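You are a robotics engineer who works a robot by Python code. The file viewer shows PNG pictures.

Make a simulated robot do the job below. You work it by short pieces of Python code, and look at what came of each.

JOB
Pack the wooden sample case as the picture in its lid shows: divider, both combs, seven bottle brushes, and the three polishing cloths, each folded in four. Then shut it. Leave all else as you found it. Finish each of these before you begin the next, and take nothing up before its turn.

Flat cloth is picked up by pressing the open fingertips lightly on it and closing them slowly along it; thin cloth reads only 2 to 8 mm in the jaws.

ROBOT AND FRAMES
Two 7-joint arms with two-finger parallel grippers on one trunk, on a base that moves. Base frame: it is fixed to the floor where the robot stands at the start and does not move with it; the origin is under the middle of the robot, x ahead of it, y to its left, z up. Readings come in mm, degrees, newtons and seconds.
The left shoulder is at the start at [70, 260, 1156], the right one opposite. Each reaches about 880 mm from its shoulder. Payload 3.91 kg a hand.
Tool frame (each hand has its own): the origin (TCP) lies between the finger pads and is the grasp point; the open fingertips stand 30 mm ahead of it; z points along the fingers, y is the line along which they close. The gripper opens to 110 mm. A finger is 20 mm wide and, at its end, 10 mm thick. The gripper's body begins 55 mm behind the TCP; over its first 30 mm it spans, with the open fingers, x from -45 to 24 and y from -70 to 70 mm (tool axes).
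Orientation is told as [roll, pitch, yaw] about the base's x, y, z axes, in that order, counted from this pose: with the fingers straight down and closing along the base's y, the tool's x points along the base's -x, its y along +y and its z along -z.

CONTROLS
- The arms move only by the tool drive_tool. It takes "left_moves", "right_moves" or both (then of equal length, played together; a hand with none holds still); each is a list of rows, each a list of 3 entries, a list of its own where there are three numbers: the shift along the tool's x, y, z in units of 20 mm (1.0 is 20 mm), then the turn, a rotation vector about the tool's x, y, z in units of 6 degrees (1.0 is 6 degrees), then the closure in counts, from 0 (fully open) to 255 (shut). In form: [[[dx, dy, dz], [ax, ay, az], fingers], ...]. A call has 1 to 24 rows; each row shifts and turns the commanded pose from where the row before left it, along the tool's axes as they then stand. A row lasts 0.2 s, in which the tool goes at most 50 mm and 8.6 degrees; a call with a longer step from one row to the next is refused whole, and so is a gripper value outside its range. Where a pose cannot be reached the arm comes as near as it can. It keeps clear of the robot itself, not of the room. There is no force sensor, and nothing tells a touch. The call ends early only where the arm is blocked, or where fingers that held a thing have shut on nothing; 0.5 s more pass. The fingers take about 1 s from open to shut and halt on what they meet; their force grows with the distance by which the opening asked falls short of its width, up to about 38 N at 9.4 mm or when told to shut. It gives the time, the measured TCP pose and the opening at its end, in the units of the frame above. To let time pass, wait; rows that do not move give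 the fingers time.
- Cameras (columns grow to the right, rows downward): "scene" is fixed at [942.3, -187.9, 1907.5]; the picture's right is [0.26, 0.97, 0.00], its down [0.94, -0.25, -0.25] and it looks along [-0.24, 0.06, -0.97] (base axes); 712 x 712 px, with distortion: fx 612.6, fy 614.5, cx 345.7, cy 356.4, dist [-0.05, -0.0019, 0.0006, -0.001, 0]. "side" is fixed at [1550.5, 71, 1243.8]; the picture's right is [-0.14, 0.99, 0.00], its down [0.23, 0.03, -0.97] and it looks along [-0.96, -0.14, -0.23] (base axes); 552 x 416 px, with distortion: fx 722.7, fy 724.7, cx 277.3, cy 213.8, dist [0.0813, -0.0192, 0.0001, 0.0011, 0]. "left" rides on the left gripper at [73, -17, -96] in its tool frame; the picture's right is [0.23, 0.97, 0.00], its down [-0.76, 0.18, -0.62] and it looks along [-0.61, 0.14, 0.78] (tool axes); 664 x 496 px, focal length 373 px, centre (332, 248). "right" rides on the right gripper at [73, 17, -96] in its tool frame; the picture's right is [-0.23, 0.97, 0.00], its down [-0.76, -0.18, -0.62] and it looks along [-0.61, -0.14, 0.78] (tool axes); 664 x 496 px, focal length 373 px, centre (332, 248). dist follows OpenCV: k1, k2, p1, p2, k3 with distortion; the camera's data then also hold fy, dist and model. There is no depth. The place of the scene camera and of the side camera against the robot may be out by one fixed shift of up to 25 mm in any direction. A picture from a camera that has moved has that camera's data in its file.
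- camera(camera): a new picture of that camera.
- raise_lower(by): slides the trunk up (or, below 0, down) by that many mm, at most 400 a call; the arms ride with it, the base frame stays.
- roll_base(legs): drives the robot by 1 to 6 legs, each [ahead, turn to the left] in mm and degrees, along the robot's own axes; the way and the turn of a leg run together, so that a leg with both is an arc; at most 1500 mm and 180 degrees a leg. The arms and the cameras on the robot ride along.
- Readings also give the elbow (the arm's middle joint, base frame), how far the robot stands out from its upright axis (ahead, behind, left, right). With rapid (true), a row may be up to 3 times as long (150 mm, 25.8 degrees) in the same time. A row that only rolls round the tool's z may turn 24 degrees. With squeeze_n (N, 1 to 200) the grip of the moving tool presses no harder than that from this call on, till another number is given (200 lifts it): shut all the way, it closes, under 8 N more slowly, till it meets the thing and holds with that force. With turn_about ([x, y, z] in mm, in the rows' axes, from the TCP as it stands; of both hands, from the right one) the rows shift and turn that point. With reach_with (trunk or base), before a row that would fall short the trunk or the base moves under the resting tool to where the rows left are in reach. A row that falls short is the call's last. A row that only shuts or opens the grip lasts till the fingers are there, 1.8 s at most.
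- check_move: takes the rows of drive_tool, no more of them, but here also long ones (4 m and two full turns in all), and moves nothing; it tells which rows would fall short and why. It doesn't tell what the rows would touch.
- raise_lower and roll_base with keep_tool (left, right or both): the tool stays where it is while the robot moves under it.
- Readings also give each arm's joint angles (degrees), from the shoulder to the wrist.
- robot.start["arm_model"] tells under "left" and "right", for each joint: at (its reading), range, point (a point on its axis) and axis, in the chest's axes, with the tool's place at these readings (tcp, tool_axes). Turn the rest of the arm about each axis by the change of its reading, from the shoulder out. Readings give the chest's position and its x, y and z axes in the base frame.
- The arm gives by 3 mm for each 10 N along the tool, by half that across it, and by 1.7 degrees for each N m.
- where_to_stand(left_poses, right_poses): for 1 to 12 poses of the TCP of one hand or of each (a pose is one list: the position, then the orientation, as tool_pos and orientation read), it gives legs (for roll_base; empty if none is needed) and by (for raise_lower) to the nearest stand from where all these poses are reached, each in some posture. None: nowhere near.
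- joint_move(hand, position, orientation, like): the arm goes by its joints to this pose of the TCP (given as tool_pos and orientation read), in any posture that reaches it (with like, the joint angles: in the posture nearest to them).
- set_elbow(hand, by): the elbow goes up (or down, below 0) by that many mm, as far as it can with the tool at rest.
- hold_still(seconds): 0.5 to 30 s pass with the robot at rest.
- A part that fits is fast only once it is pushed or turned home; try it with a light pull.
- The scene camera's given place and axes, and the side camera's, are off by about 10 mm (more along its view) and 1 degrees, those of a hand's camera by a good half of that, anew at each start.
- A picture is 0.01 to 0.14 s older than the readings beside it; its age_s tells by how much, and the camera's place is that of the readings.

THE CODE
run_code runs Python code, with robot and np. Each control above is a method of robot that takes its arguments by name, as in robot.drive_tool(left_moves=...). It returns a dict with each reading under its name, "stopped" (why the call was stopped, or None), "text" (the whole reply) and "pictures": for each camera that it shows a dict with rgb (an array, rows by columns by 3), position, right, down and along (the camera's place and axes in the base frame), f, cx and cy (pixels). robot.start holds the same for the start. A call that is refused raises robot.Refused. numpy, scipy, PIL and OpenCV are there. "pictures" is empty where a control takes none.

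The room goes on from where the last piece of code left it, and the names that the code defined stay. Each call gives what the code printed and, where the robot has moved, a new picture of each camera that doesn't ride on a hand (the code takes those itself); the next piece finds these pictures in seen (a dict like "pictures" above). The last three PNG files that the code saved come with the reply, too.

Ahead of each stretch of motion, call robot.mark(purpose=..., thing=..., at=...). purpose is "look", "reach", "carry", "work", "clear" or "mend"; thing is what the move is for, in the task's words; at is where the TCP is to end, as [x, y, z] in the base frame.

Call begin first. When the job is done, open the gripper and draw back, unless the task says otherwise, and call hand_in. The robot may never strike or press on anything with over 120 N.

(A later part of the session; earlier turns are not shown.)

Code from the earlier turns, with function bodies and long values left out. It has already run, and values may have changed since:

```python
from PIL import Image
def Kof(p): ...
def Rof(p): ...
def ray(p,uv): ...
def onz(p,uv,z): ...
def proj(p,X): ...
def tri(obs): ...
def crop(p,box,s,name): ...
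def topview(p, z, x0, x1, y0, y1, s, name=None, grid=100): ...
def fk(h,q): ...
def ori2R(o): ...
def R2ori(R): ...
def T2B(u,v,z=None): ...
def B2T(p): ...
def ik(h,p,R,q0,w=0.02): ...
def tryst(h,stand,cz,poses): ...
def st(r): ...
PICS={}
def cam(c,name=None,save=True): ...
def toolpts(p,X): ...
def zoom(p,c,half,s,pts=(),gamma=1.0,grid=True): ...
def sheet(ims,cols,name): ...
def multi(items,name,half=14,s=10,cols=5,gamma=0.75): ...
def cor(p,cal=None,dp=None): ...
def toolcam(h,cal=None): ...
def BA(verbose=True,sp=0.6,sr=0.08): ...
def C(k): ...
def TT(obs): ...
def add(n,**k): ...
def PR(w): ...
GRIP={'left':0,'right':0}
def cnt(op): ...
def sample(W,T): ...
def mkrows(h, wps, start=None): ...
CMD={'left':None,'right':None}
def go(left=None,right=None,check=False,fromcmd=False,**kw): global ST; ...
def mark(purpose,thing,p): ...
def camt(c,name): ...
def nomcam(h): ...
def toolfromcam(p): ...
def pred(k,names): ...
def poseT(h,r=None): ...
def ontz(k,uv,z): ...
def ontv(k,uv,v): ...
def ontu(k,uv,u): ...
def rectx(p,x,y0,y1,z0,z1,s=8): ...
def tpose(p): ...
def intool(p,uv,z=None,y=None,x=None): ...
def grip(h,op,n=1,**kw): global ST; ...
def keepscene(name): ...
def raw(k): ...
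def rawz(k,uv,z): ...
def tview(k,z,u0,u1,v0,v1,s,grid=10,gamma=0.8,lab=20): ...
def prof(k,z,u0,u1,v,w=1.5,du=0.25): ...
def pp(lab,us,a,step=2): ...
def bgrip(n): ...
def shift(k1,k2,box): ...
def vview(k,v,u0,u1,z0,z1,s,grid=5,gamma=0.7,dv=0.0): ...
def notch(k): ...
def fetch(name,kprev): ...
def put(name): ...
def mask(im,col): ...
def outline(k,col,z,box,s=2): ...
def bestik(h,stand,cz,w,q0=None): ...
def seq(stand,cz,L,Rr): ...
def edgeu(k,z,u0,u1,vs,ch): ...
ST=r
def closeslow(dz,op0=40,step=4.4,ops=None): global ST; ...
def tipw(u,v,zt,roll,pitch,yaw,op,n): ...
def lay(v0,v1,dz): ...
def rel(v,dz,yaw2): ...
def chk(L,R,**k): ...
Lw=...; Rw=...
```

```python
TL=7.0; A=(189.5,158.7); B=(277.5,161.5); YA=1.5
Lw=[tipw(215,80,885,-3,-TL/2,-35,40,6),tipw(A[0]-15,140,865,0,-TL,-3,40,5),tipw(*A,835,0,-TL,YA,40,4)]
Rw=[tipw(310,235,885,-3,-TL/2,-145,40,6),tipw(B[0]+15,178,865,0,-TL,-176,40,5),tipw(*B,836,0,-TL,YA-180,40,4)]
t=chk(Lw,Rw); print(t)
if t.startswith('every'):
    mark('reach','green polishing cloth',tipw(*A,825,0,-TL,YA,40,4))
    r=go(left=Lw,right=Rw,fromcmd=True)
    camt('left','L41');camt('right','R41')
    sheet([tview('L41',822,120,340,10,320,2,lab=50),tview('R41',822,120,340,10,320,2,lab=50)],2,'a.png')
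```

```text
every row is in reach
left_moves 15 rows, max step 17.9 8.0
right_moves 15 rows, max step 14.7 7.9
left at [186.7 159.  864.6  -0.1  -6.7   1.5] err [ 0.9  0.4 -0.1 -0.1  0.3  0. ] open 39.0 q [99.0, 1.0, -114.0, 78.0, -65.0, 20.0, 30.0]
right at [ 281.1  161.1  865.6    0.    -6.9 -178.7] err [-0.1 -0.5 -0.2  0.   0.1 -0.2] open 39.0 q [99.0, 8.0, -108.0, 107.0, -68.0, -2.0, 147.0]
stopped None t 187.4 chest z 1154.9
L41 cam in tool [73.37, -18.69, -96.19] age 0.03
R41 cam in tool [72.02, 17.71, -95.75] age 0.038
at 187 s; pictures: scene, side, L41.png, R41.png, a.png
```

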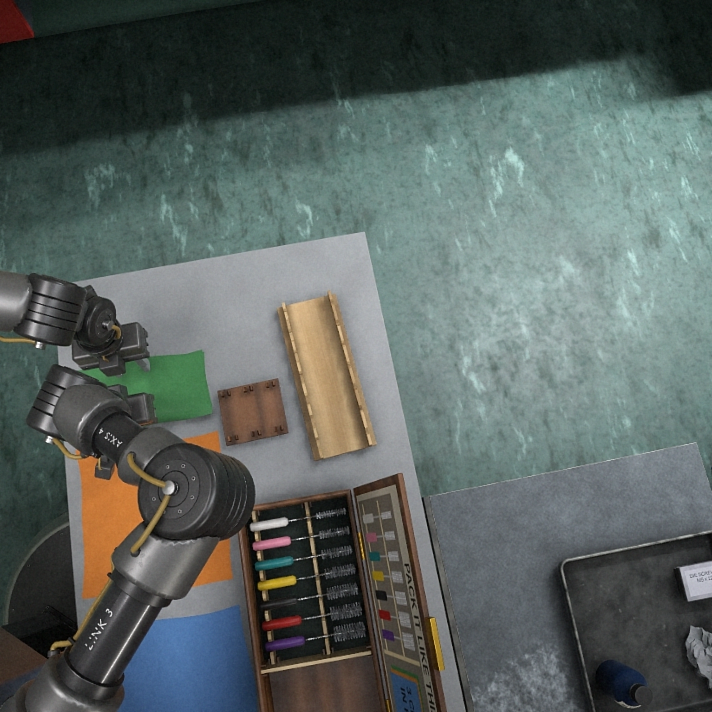

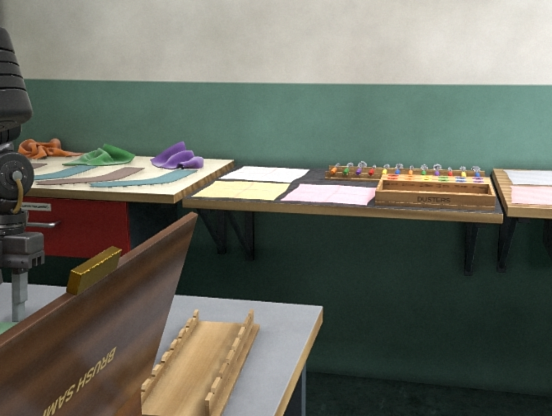

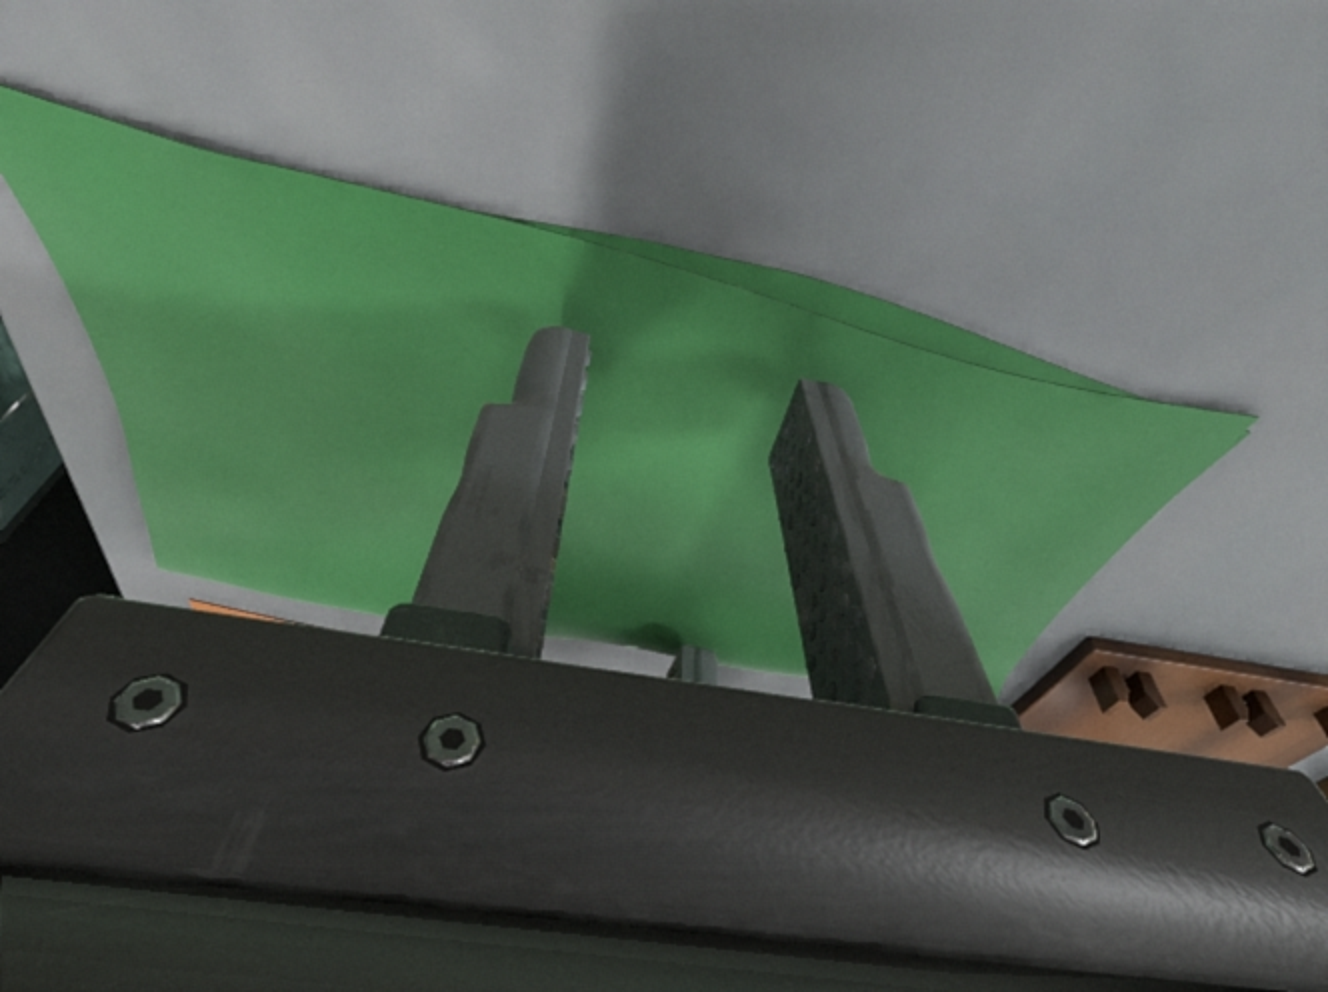

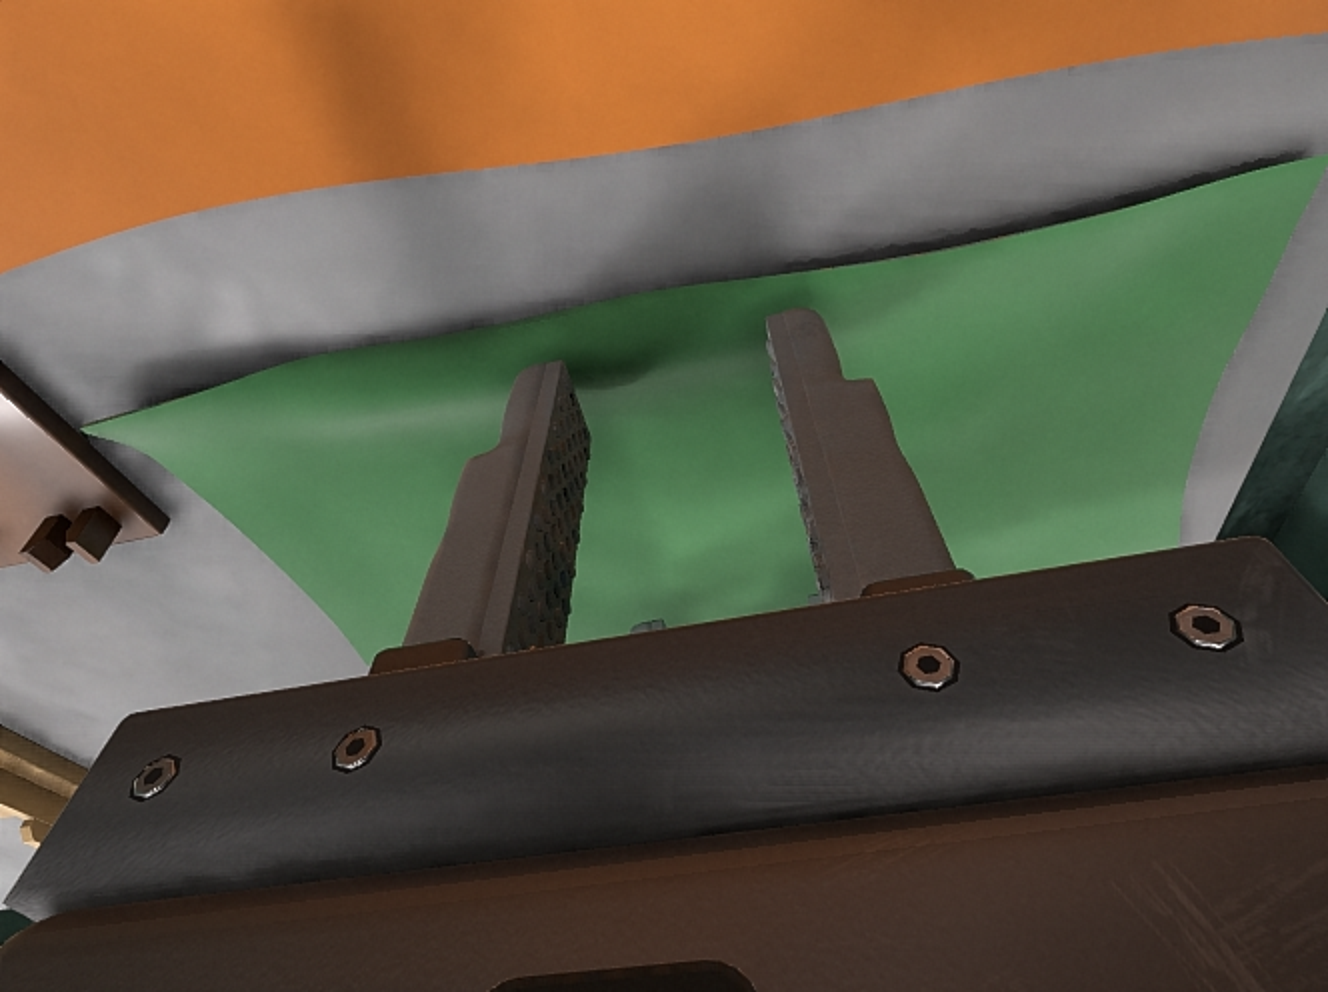

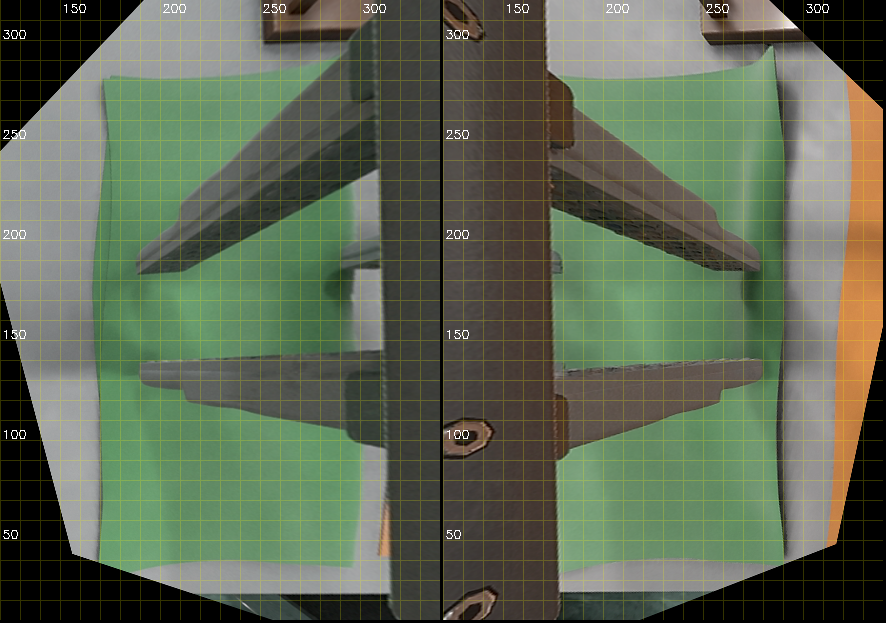

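```python
r=go(left=[tipw(*A,827,0,-TL,YA,40,2),tipw(*A,821.8,0,-TL,YA,40,2)],right=[tipw(*B,828,0,-TL,YA-180,40,2),tipw(*B,822.6,0,-TL,YA-180,40,2)],fromcmd=True)
camt('left','L42');camt('right','R42');
```

```text
left_moves 4 rows, max step 4.2 0.0
right_moves 4 rows, max step 4.2 0.0
left at [186.6 158.7 852.8   0.   -6.6   1.5] err [0.8 0.1 1.3 0.  0.4 0. ] open 39.0 q [98.0, 1.0, -114.0, 77.0, -65.0, 19.0, 29.0]
right at [ 281.3  161.5  852.7   -0.1   -6.9 -178.7] err [ 0.1 -0.1  0.3 -0.1  0.1 -0.2] open 39.0 q [97.0, 8.0, -109.0, 106.0, -67.0, -4.0, 146.0]
stopped None t 188.5 chest z 1155.0
L42 cam in tool [73.44, -18.52, -96.08] age 0.031
R42 cam in tool [71.93, 17.55, -95.66] age 0.039
at 189 s; pictures: scene, side, L42.png, R42.png
```

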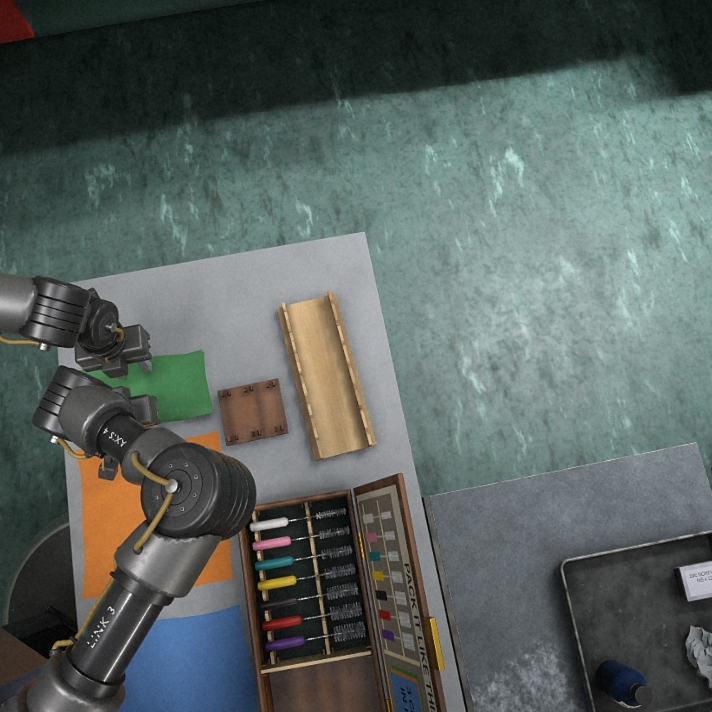

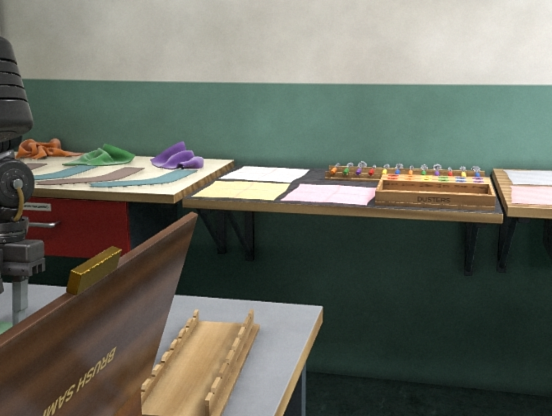

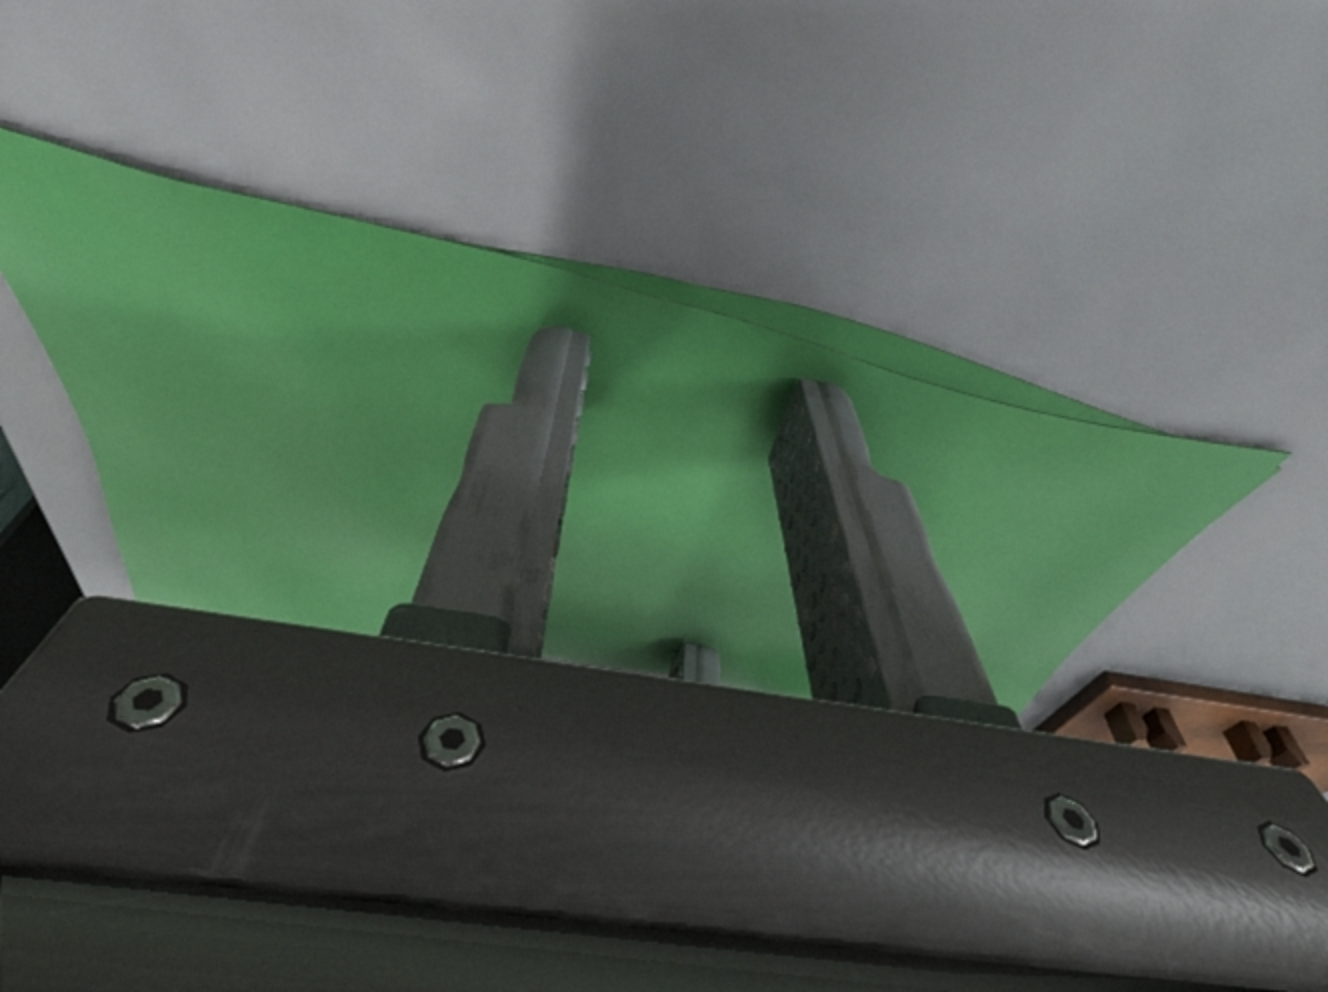

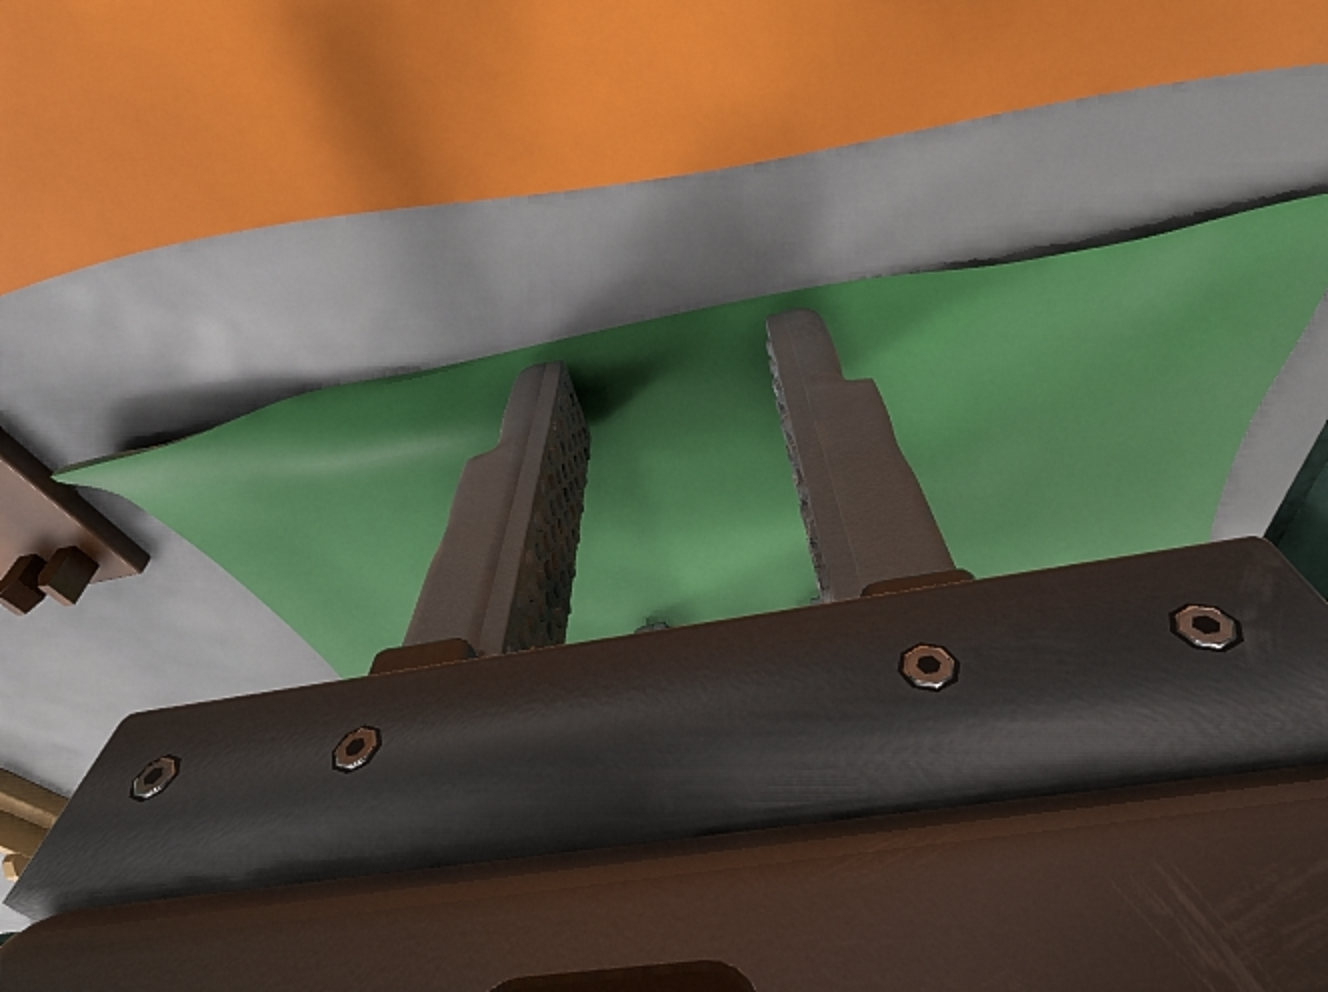

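```python
print(CMD, GRIP)
print(poseT('left'), poseT('right'))
print(ST['text'])
```

```text
{'left': array([185.8, 158.6, 851.6,   0. ,  -7. ,   1.5]), 'right': array([ 281.2,  161.6,  852.4,    0. ,   -7. , -178.5])} {'left': 162.27272727272728, 'right': 162.27272727272728}
[186.6 158.7 852.8   0.   -6.6   1.5] [ 281.3  161.5  852.7   -0.1   -6.9 -178.7]
clock: 188.5
left_tool_pos: [577.7, -467.7, 852.8]
left_orientation: [0.0, -6.6, -3.2]
left_opening: 39.0
left_joint angles: [97.9, 0.6, -114.3, 77.1, -64.7, 18.8, 29.3]
left_elbow: [498.0, -688.0, 1195.0]
right_tool_pos: [672.0, -473.3, 852.8]
right_orientation: [-0.1, -6.9, 176.6]
right_opening: 39.0
right_joint angles: [97.4, 7.6, -109.0, 105.8, -67.0, -3.5, 146.3]
right_elbow: [859.0, -318.0, 1194.0]
left joints allow a turn about the tool's z of: [220.0, -150.0]
right joints allow a turn about the tool's z of: [30.0, -330.0]
trunk travel left (down, up): [-665.0, 275.0]
robot x, y, heading: [983.5, -834.1, 135.9]
stands out: [620.0, 280.0, 330.0, 350.0]
chest position: [982.7, -832.0, 1155.0]
chest axes: [[-0.7152, 0.6989, 0.0003], [-0.6989, -0.7152, 0.0], [0.0002, -0.0002, 1.0]]
at 189 s; pictures: none, as the robot has not moved
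```

```python
pl=camt('left','L43'); pr=camt('right','R43')
ps=cam('scene','S43')
```

```text
L43 cam in tool [73.44, -18.52, -96.08] age 0.031
R43 cam in tool [71.93, 17.55, -95.66] age 0.039
at 189 s; pictures: L43.png, R43.png, S43.png
```

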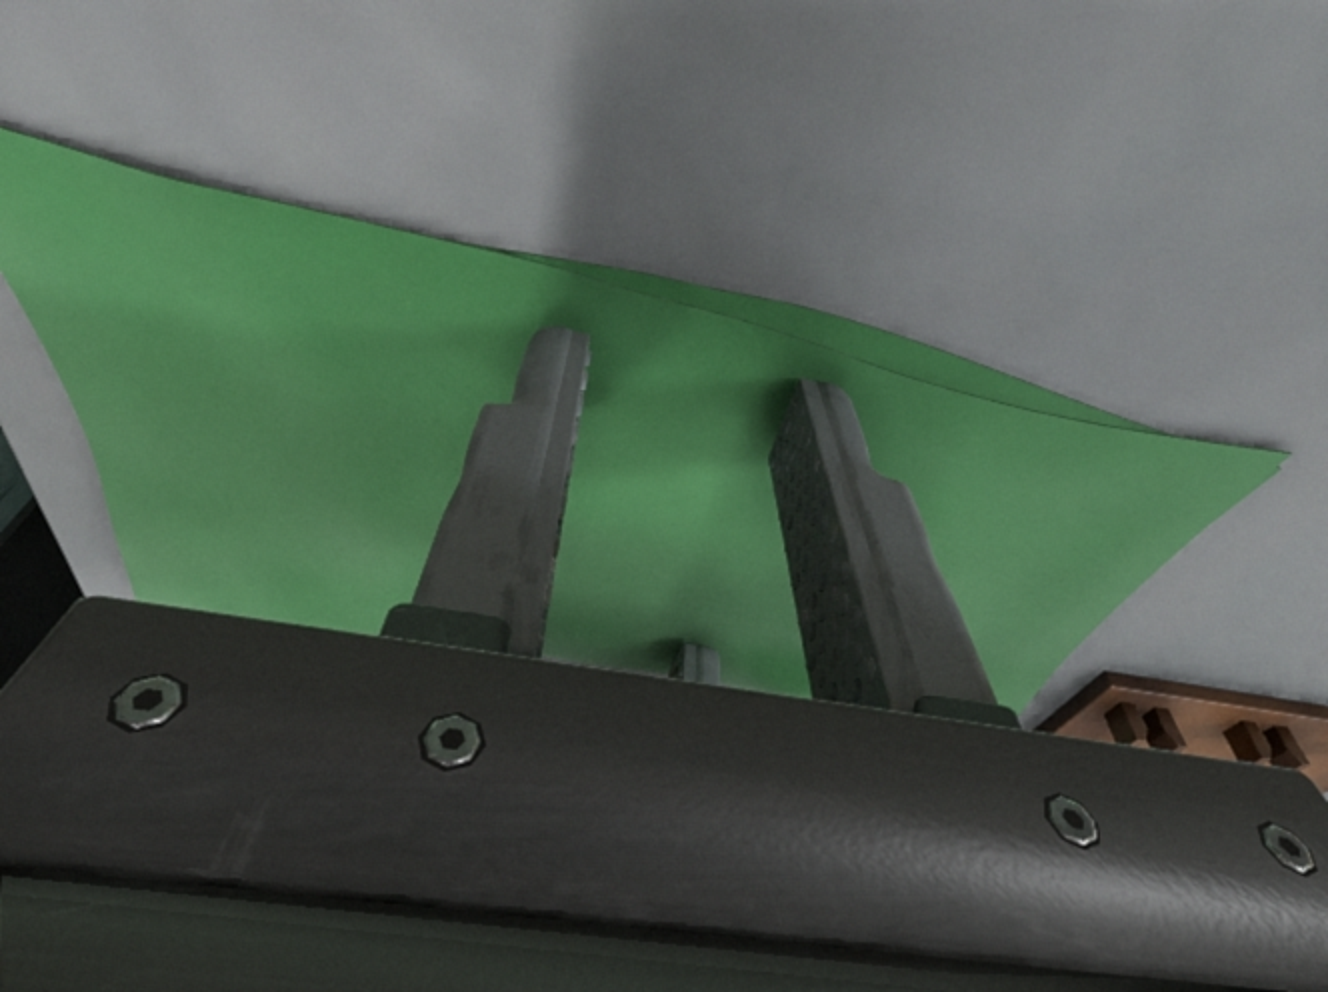

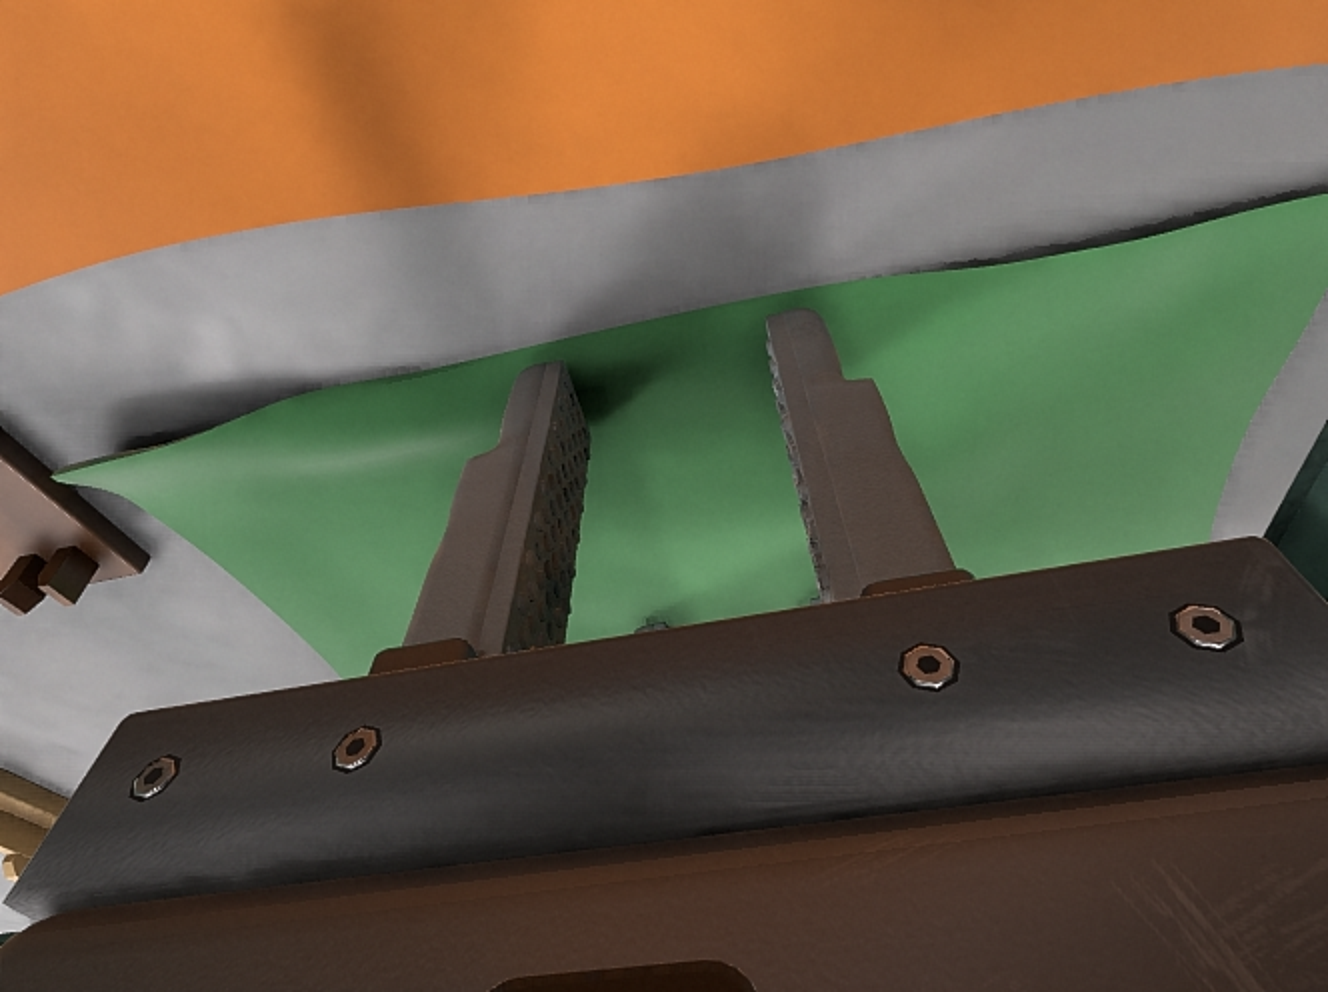

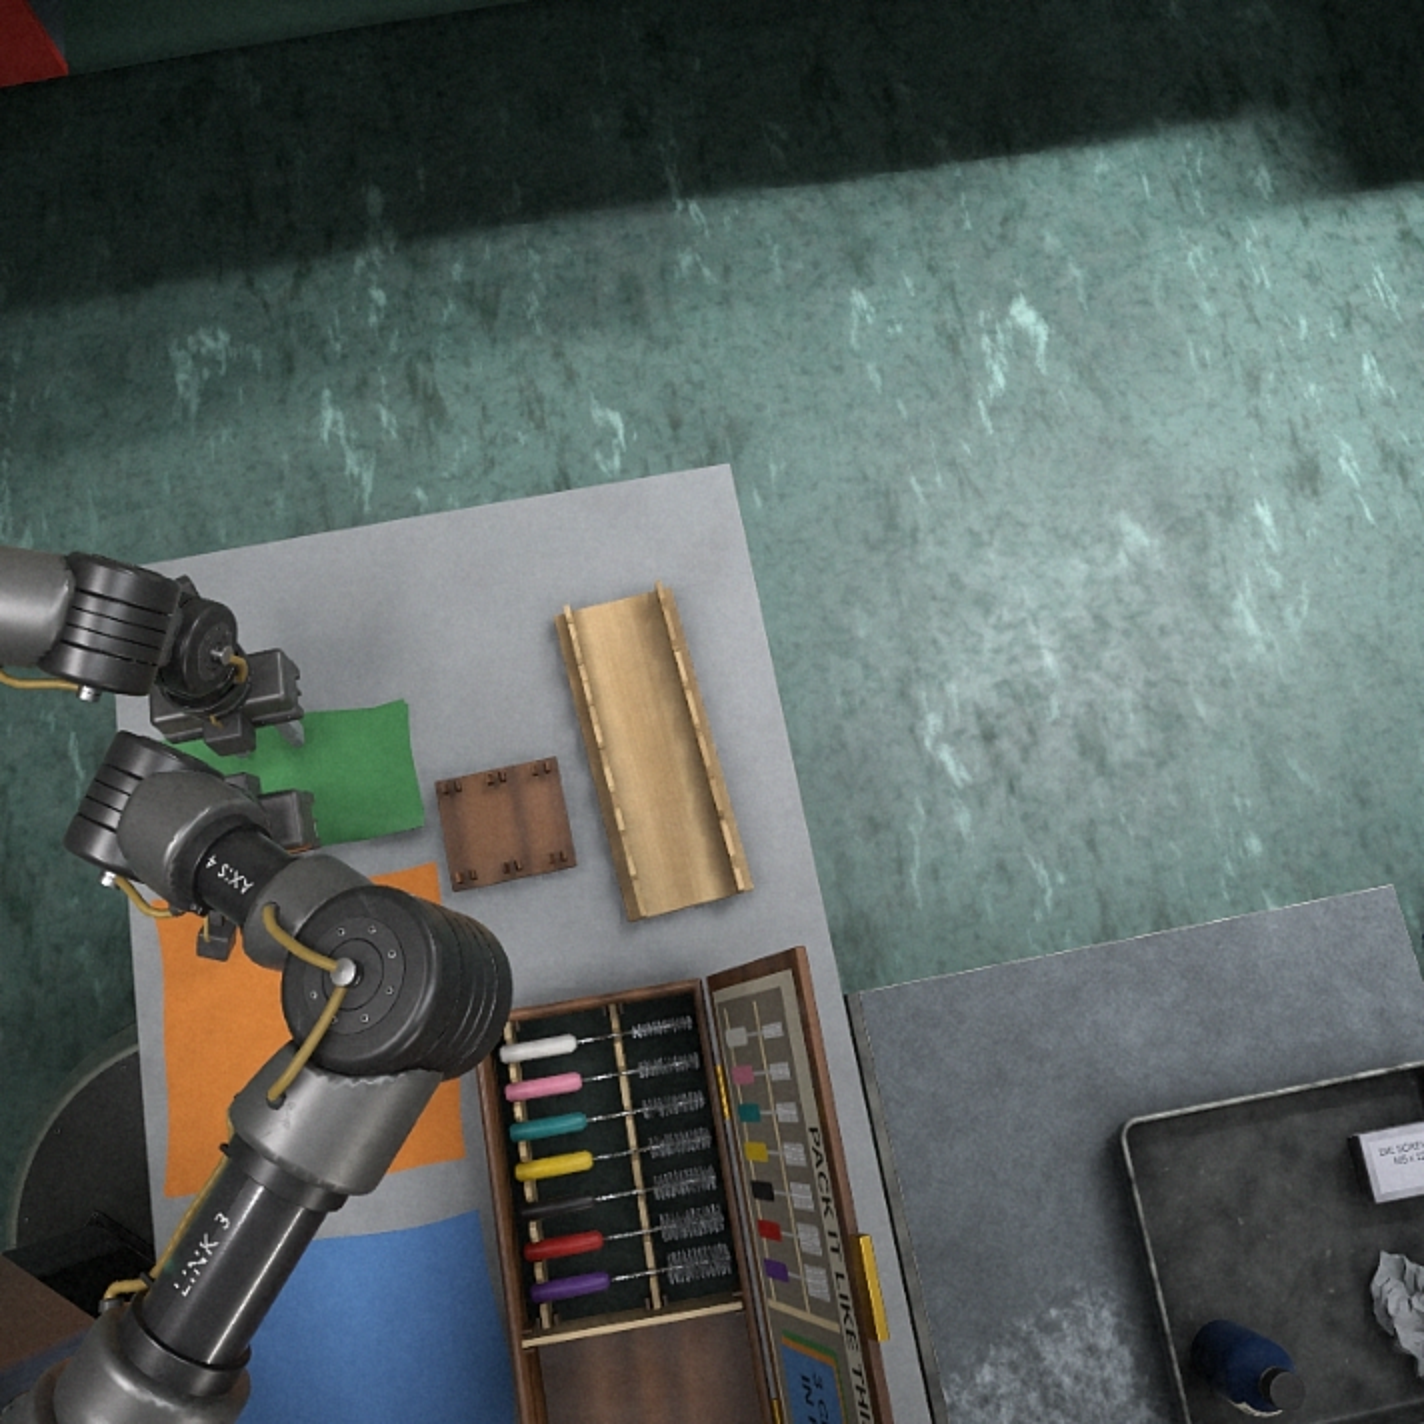

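```python
def close2(dz,op0=40,step=3.5,eps=0.03):
    global ST
    ops=list(np.arange(op0-step,11.9,-step))+[6,0,0,0,0]
    a={}
    for h,d in dz.items():
        R=ori2R(CMD[h][3:6]); up=lambda x:(R.T@[0,0,x]/20).tolist()
        a[h+'_moves']=[[up(d),[0,0,0],cnt(op0)]]+[[up(-eps),[0,0,0],cnt(o)] for o in ops]
        CMD[h]=np.array(CMD[h],float); CMD[h][2]+=d-eps*len(ops); GRIP[h]=255.
    r=robot.drive_tool(**a); ST=r
    for h in dz: print(h,poseT(h),'lag',round(poseT(h)[2]-CMD[h][2],1),'open',r[h+'_opening'])
    print(r['stopped'],r['clock']); return r
mark('work','green polishing cloth',CMD['left'])
close2({'left':-1,'right':-2})
pl=camt('left','L44'); pr=camt('right','R44')
```

```text
left [187.1 158.8 852.8   0.3  -6.6   1.5] lag 2.6 open 2.0
right [ 280.8  160.8  852.6   -0.2   -7.2 -178.7] lag 2.6 open 1.8
None 192.6
L44 cam in tool [73.34, -18.41, -95.96] age 0.035
R44 cam in tool [71.9, 17.66, -95.63] age 0.043
at 193 s; pictures: scene, side, L44.png, R44.png
```

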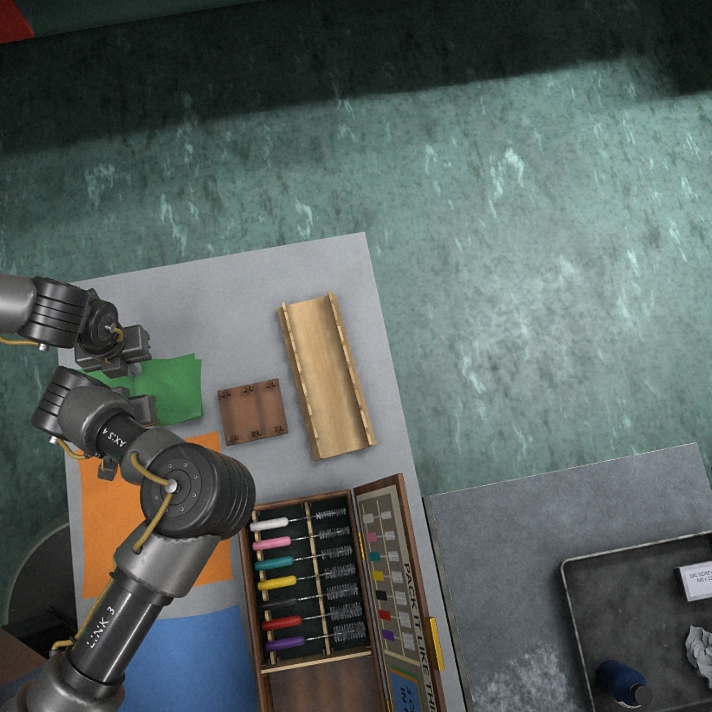

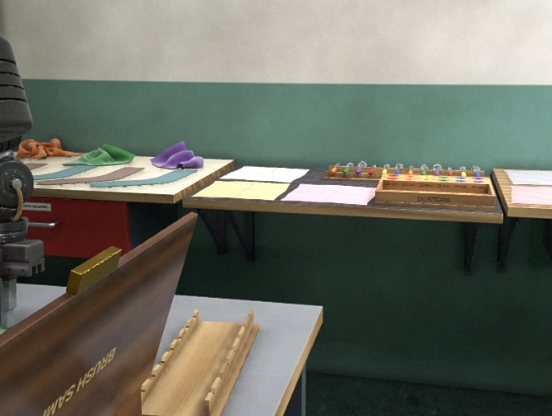

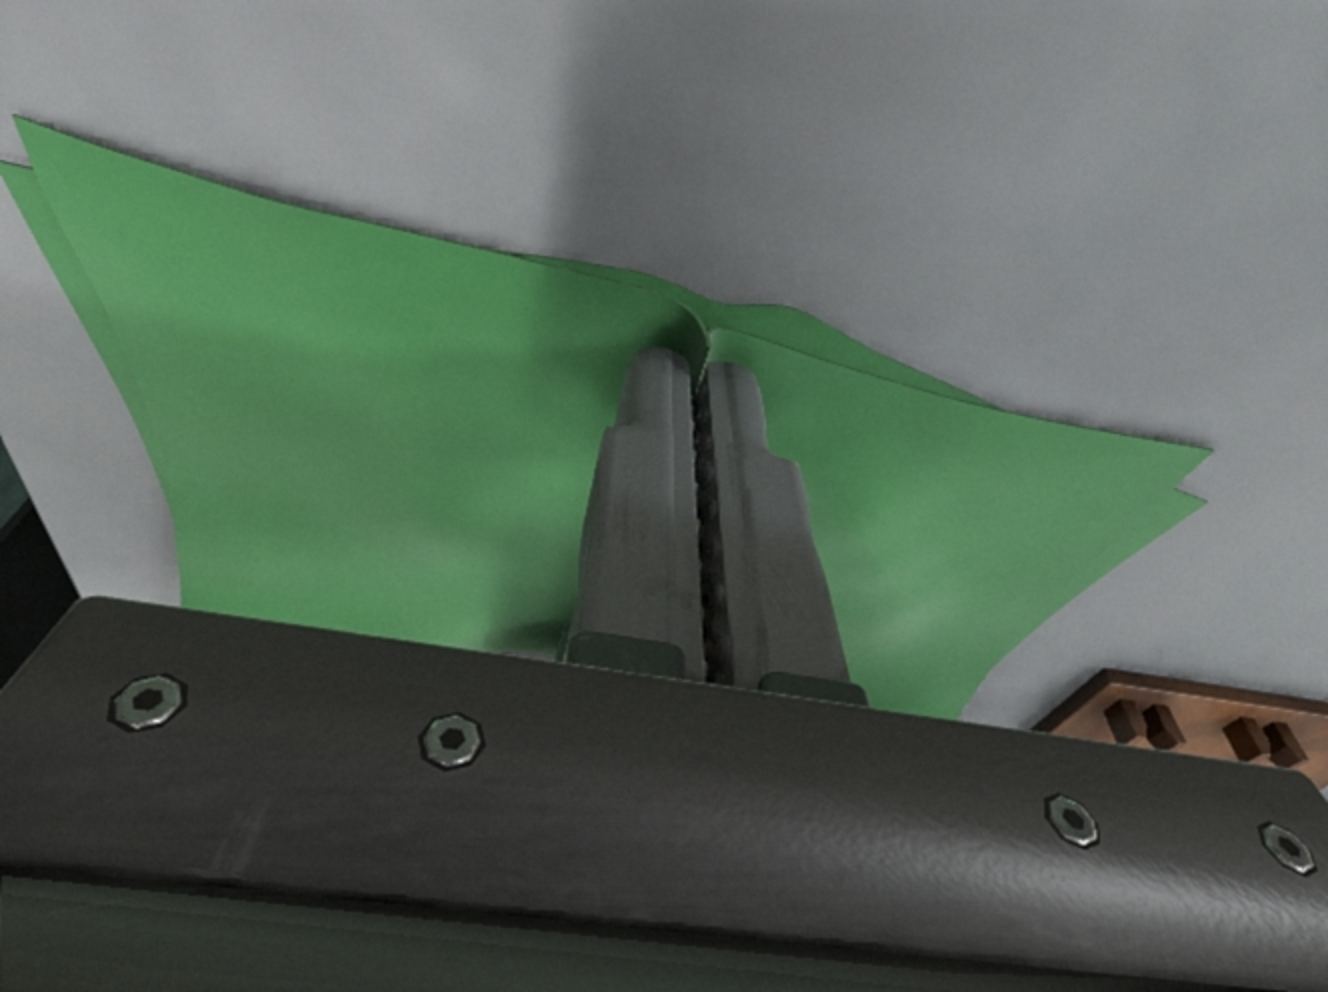

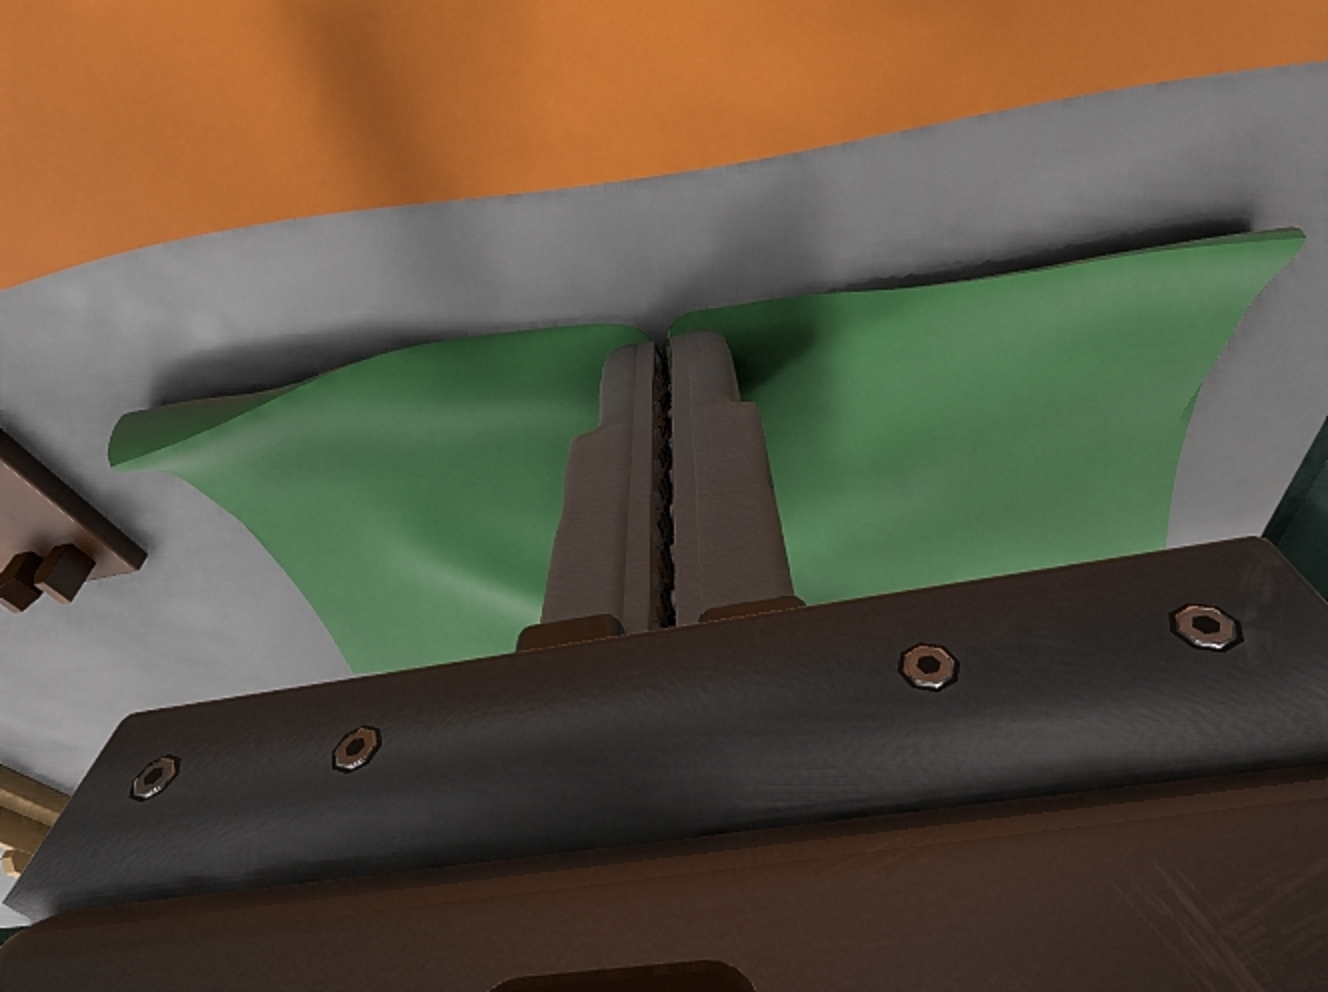

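```python
a=tview('L43',822,150,310,20,300,3.2); b=tview('L44',822,150,310,20,300,3.2); c=tview('R43',822,150,310,20,300,3.2); d=tview('R44',822,150,310,20,300,3.2)
Image.fromarray(np.hstack([a,b,c,d])).save('t1.png')
im=PICS['L44']['rgb'][110:230,270:450]; Image.fromarray(im).resize((180*7,120*7),Image.BICUBIC).save('z1.png')
im=PICS['R44']['rgb'][130:250,240:420]; Image.fromarray(im).resize((180*7,120*7),Image.BICUBIC).save('z2.png')
```

```text
at 193 s; pictures: z1.png, z2.png
```

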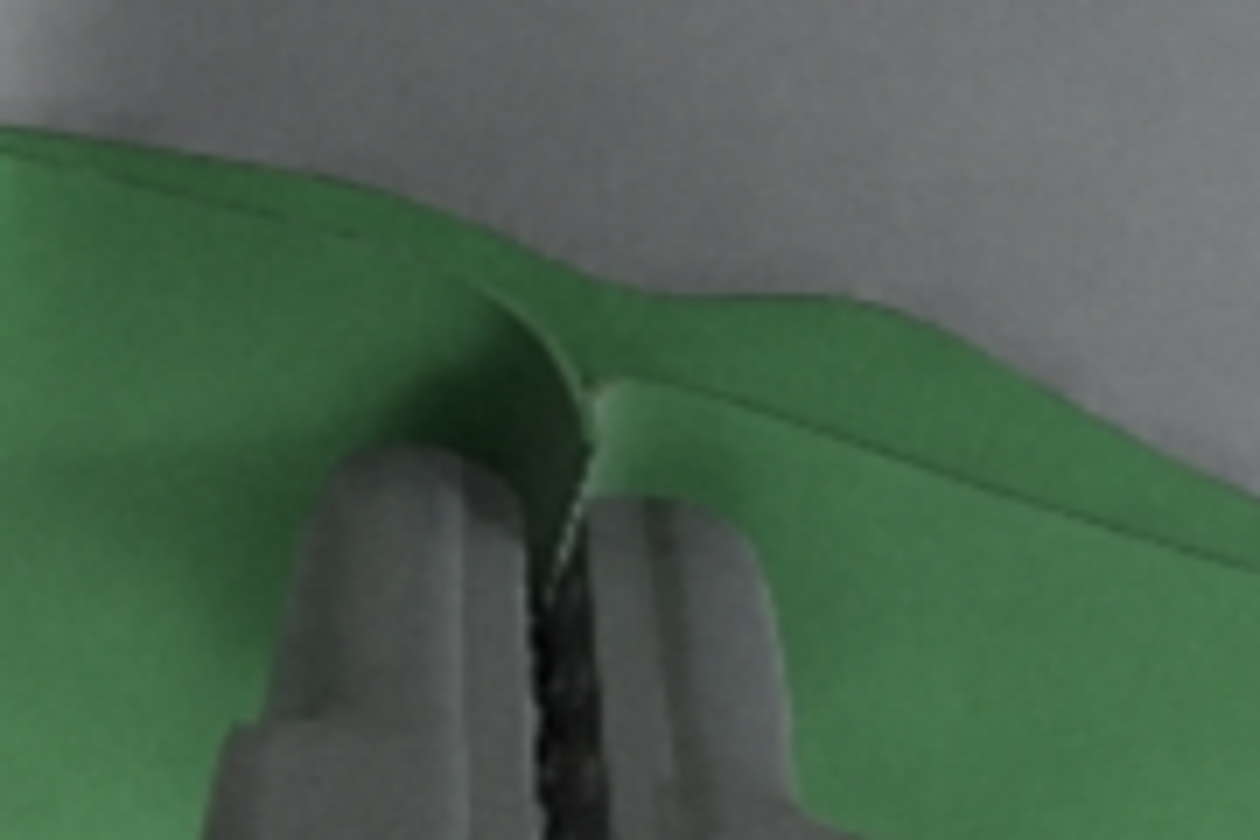

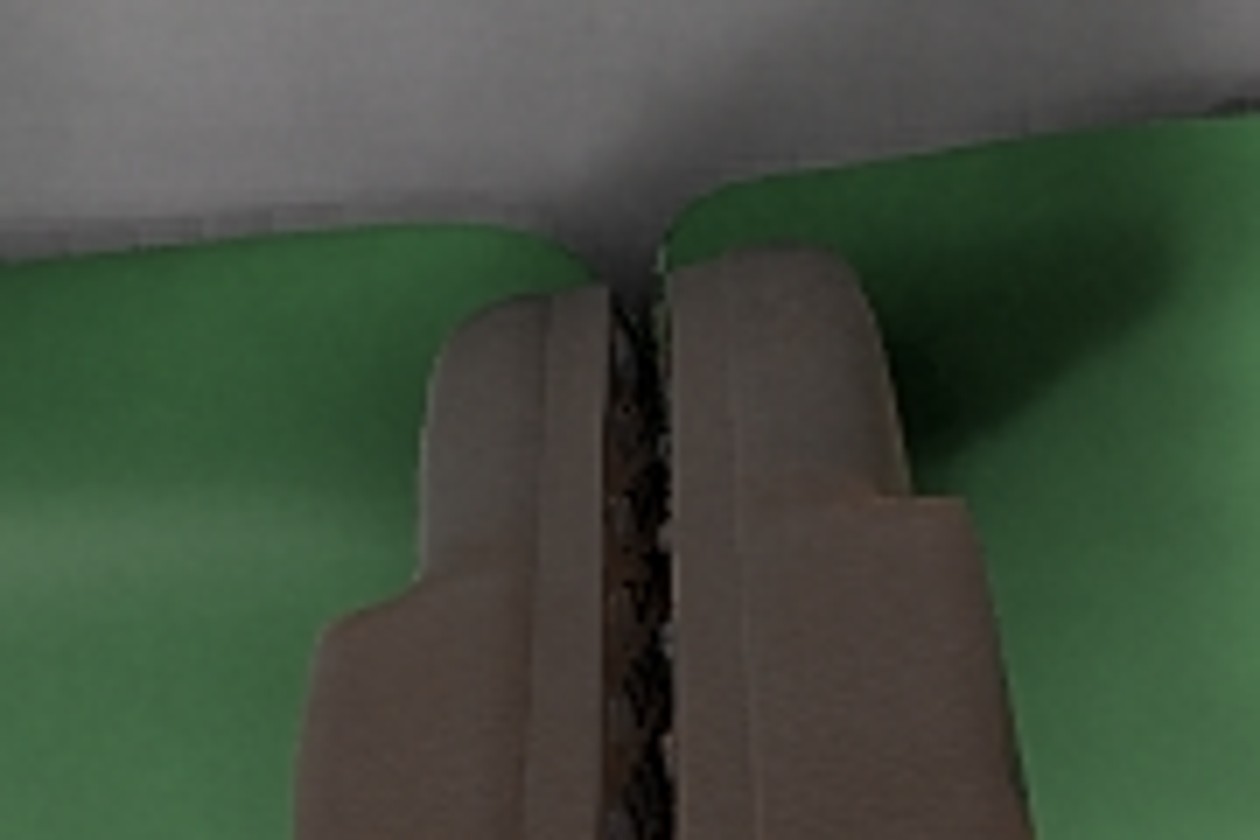

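View t1.png

```text
The path t1.png is not an absolute path, it should start with `/`. Maybe you meant /t1.png?
```

```python
import os; print(os.getcwd())
Image.fromarray(np.hstack([a,b])).save('t1.png'); Image.fromarray(np.hstack([c,d])).save('t2.png')
```

```text
/workdir/runs/start0
at 193 s; pictures: t1.png, t2.png
```

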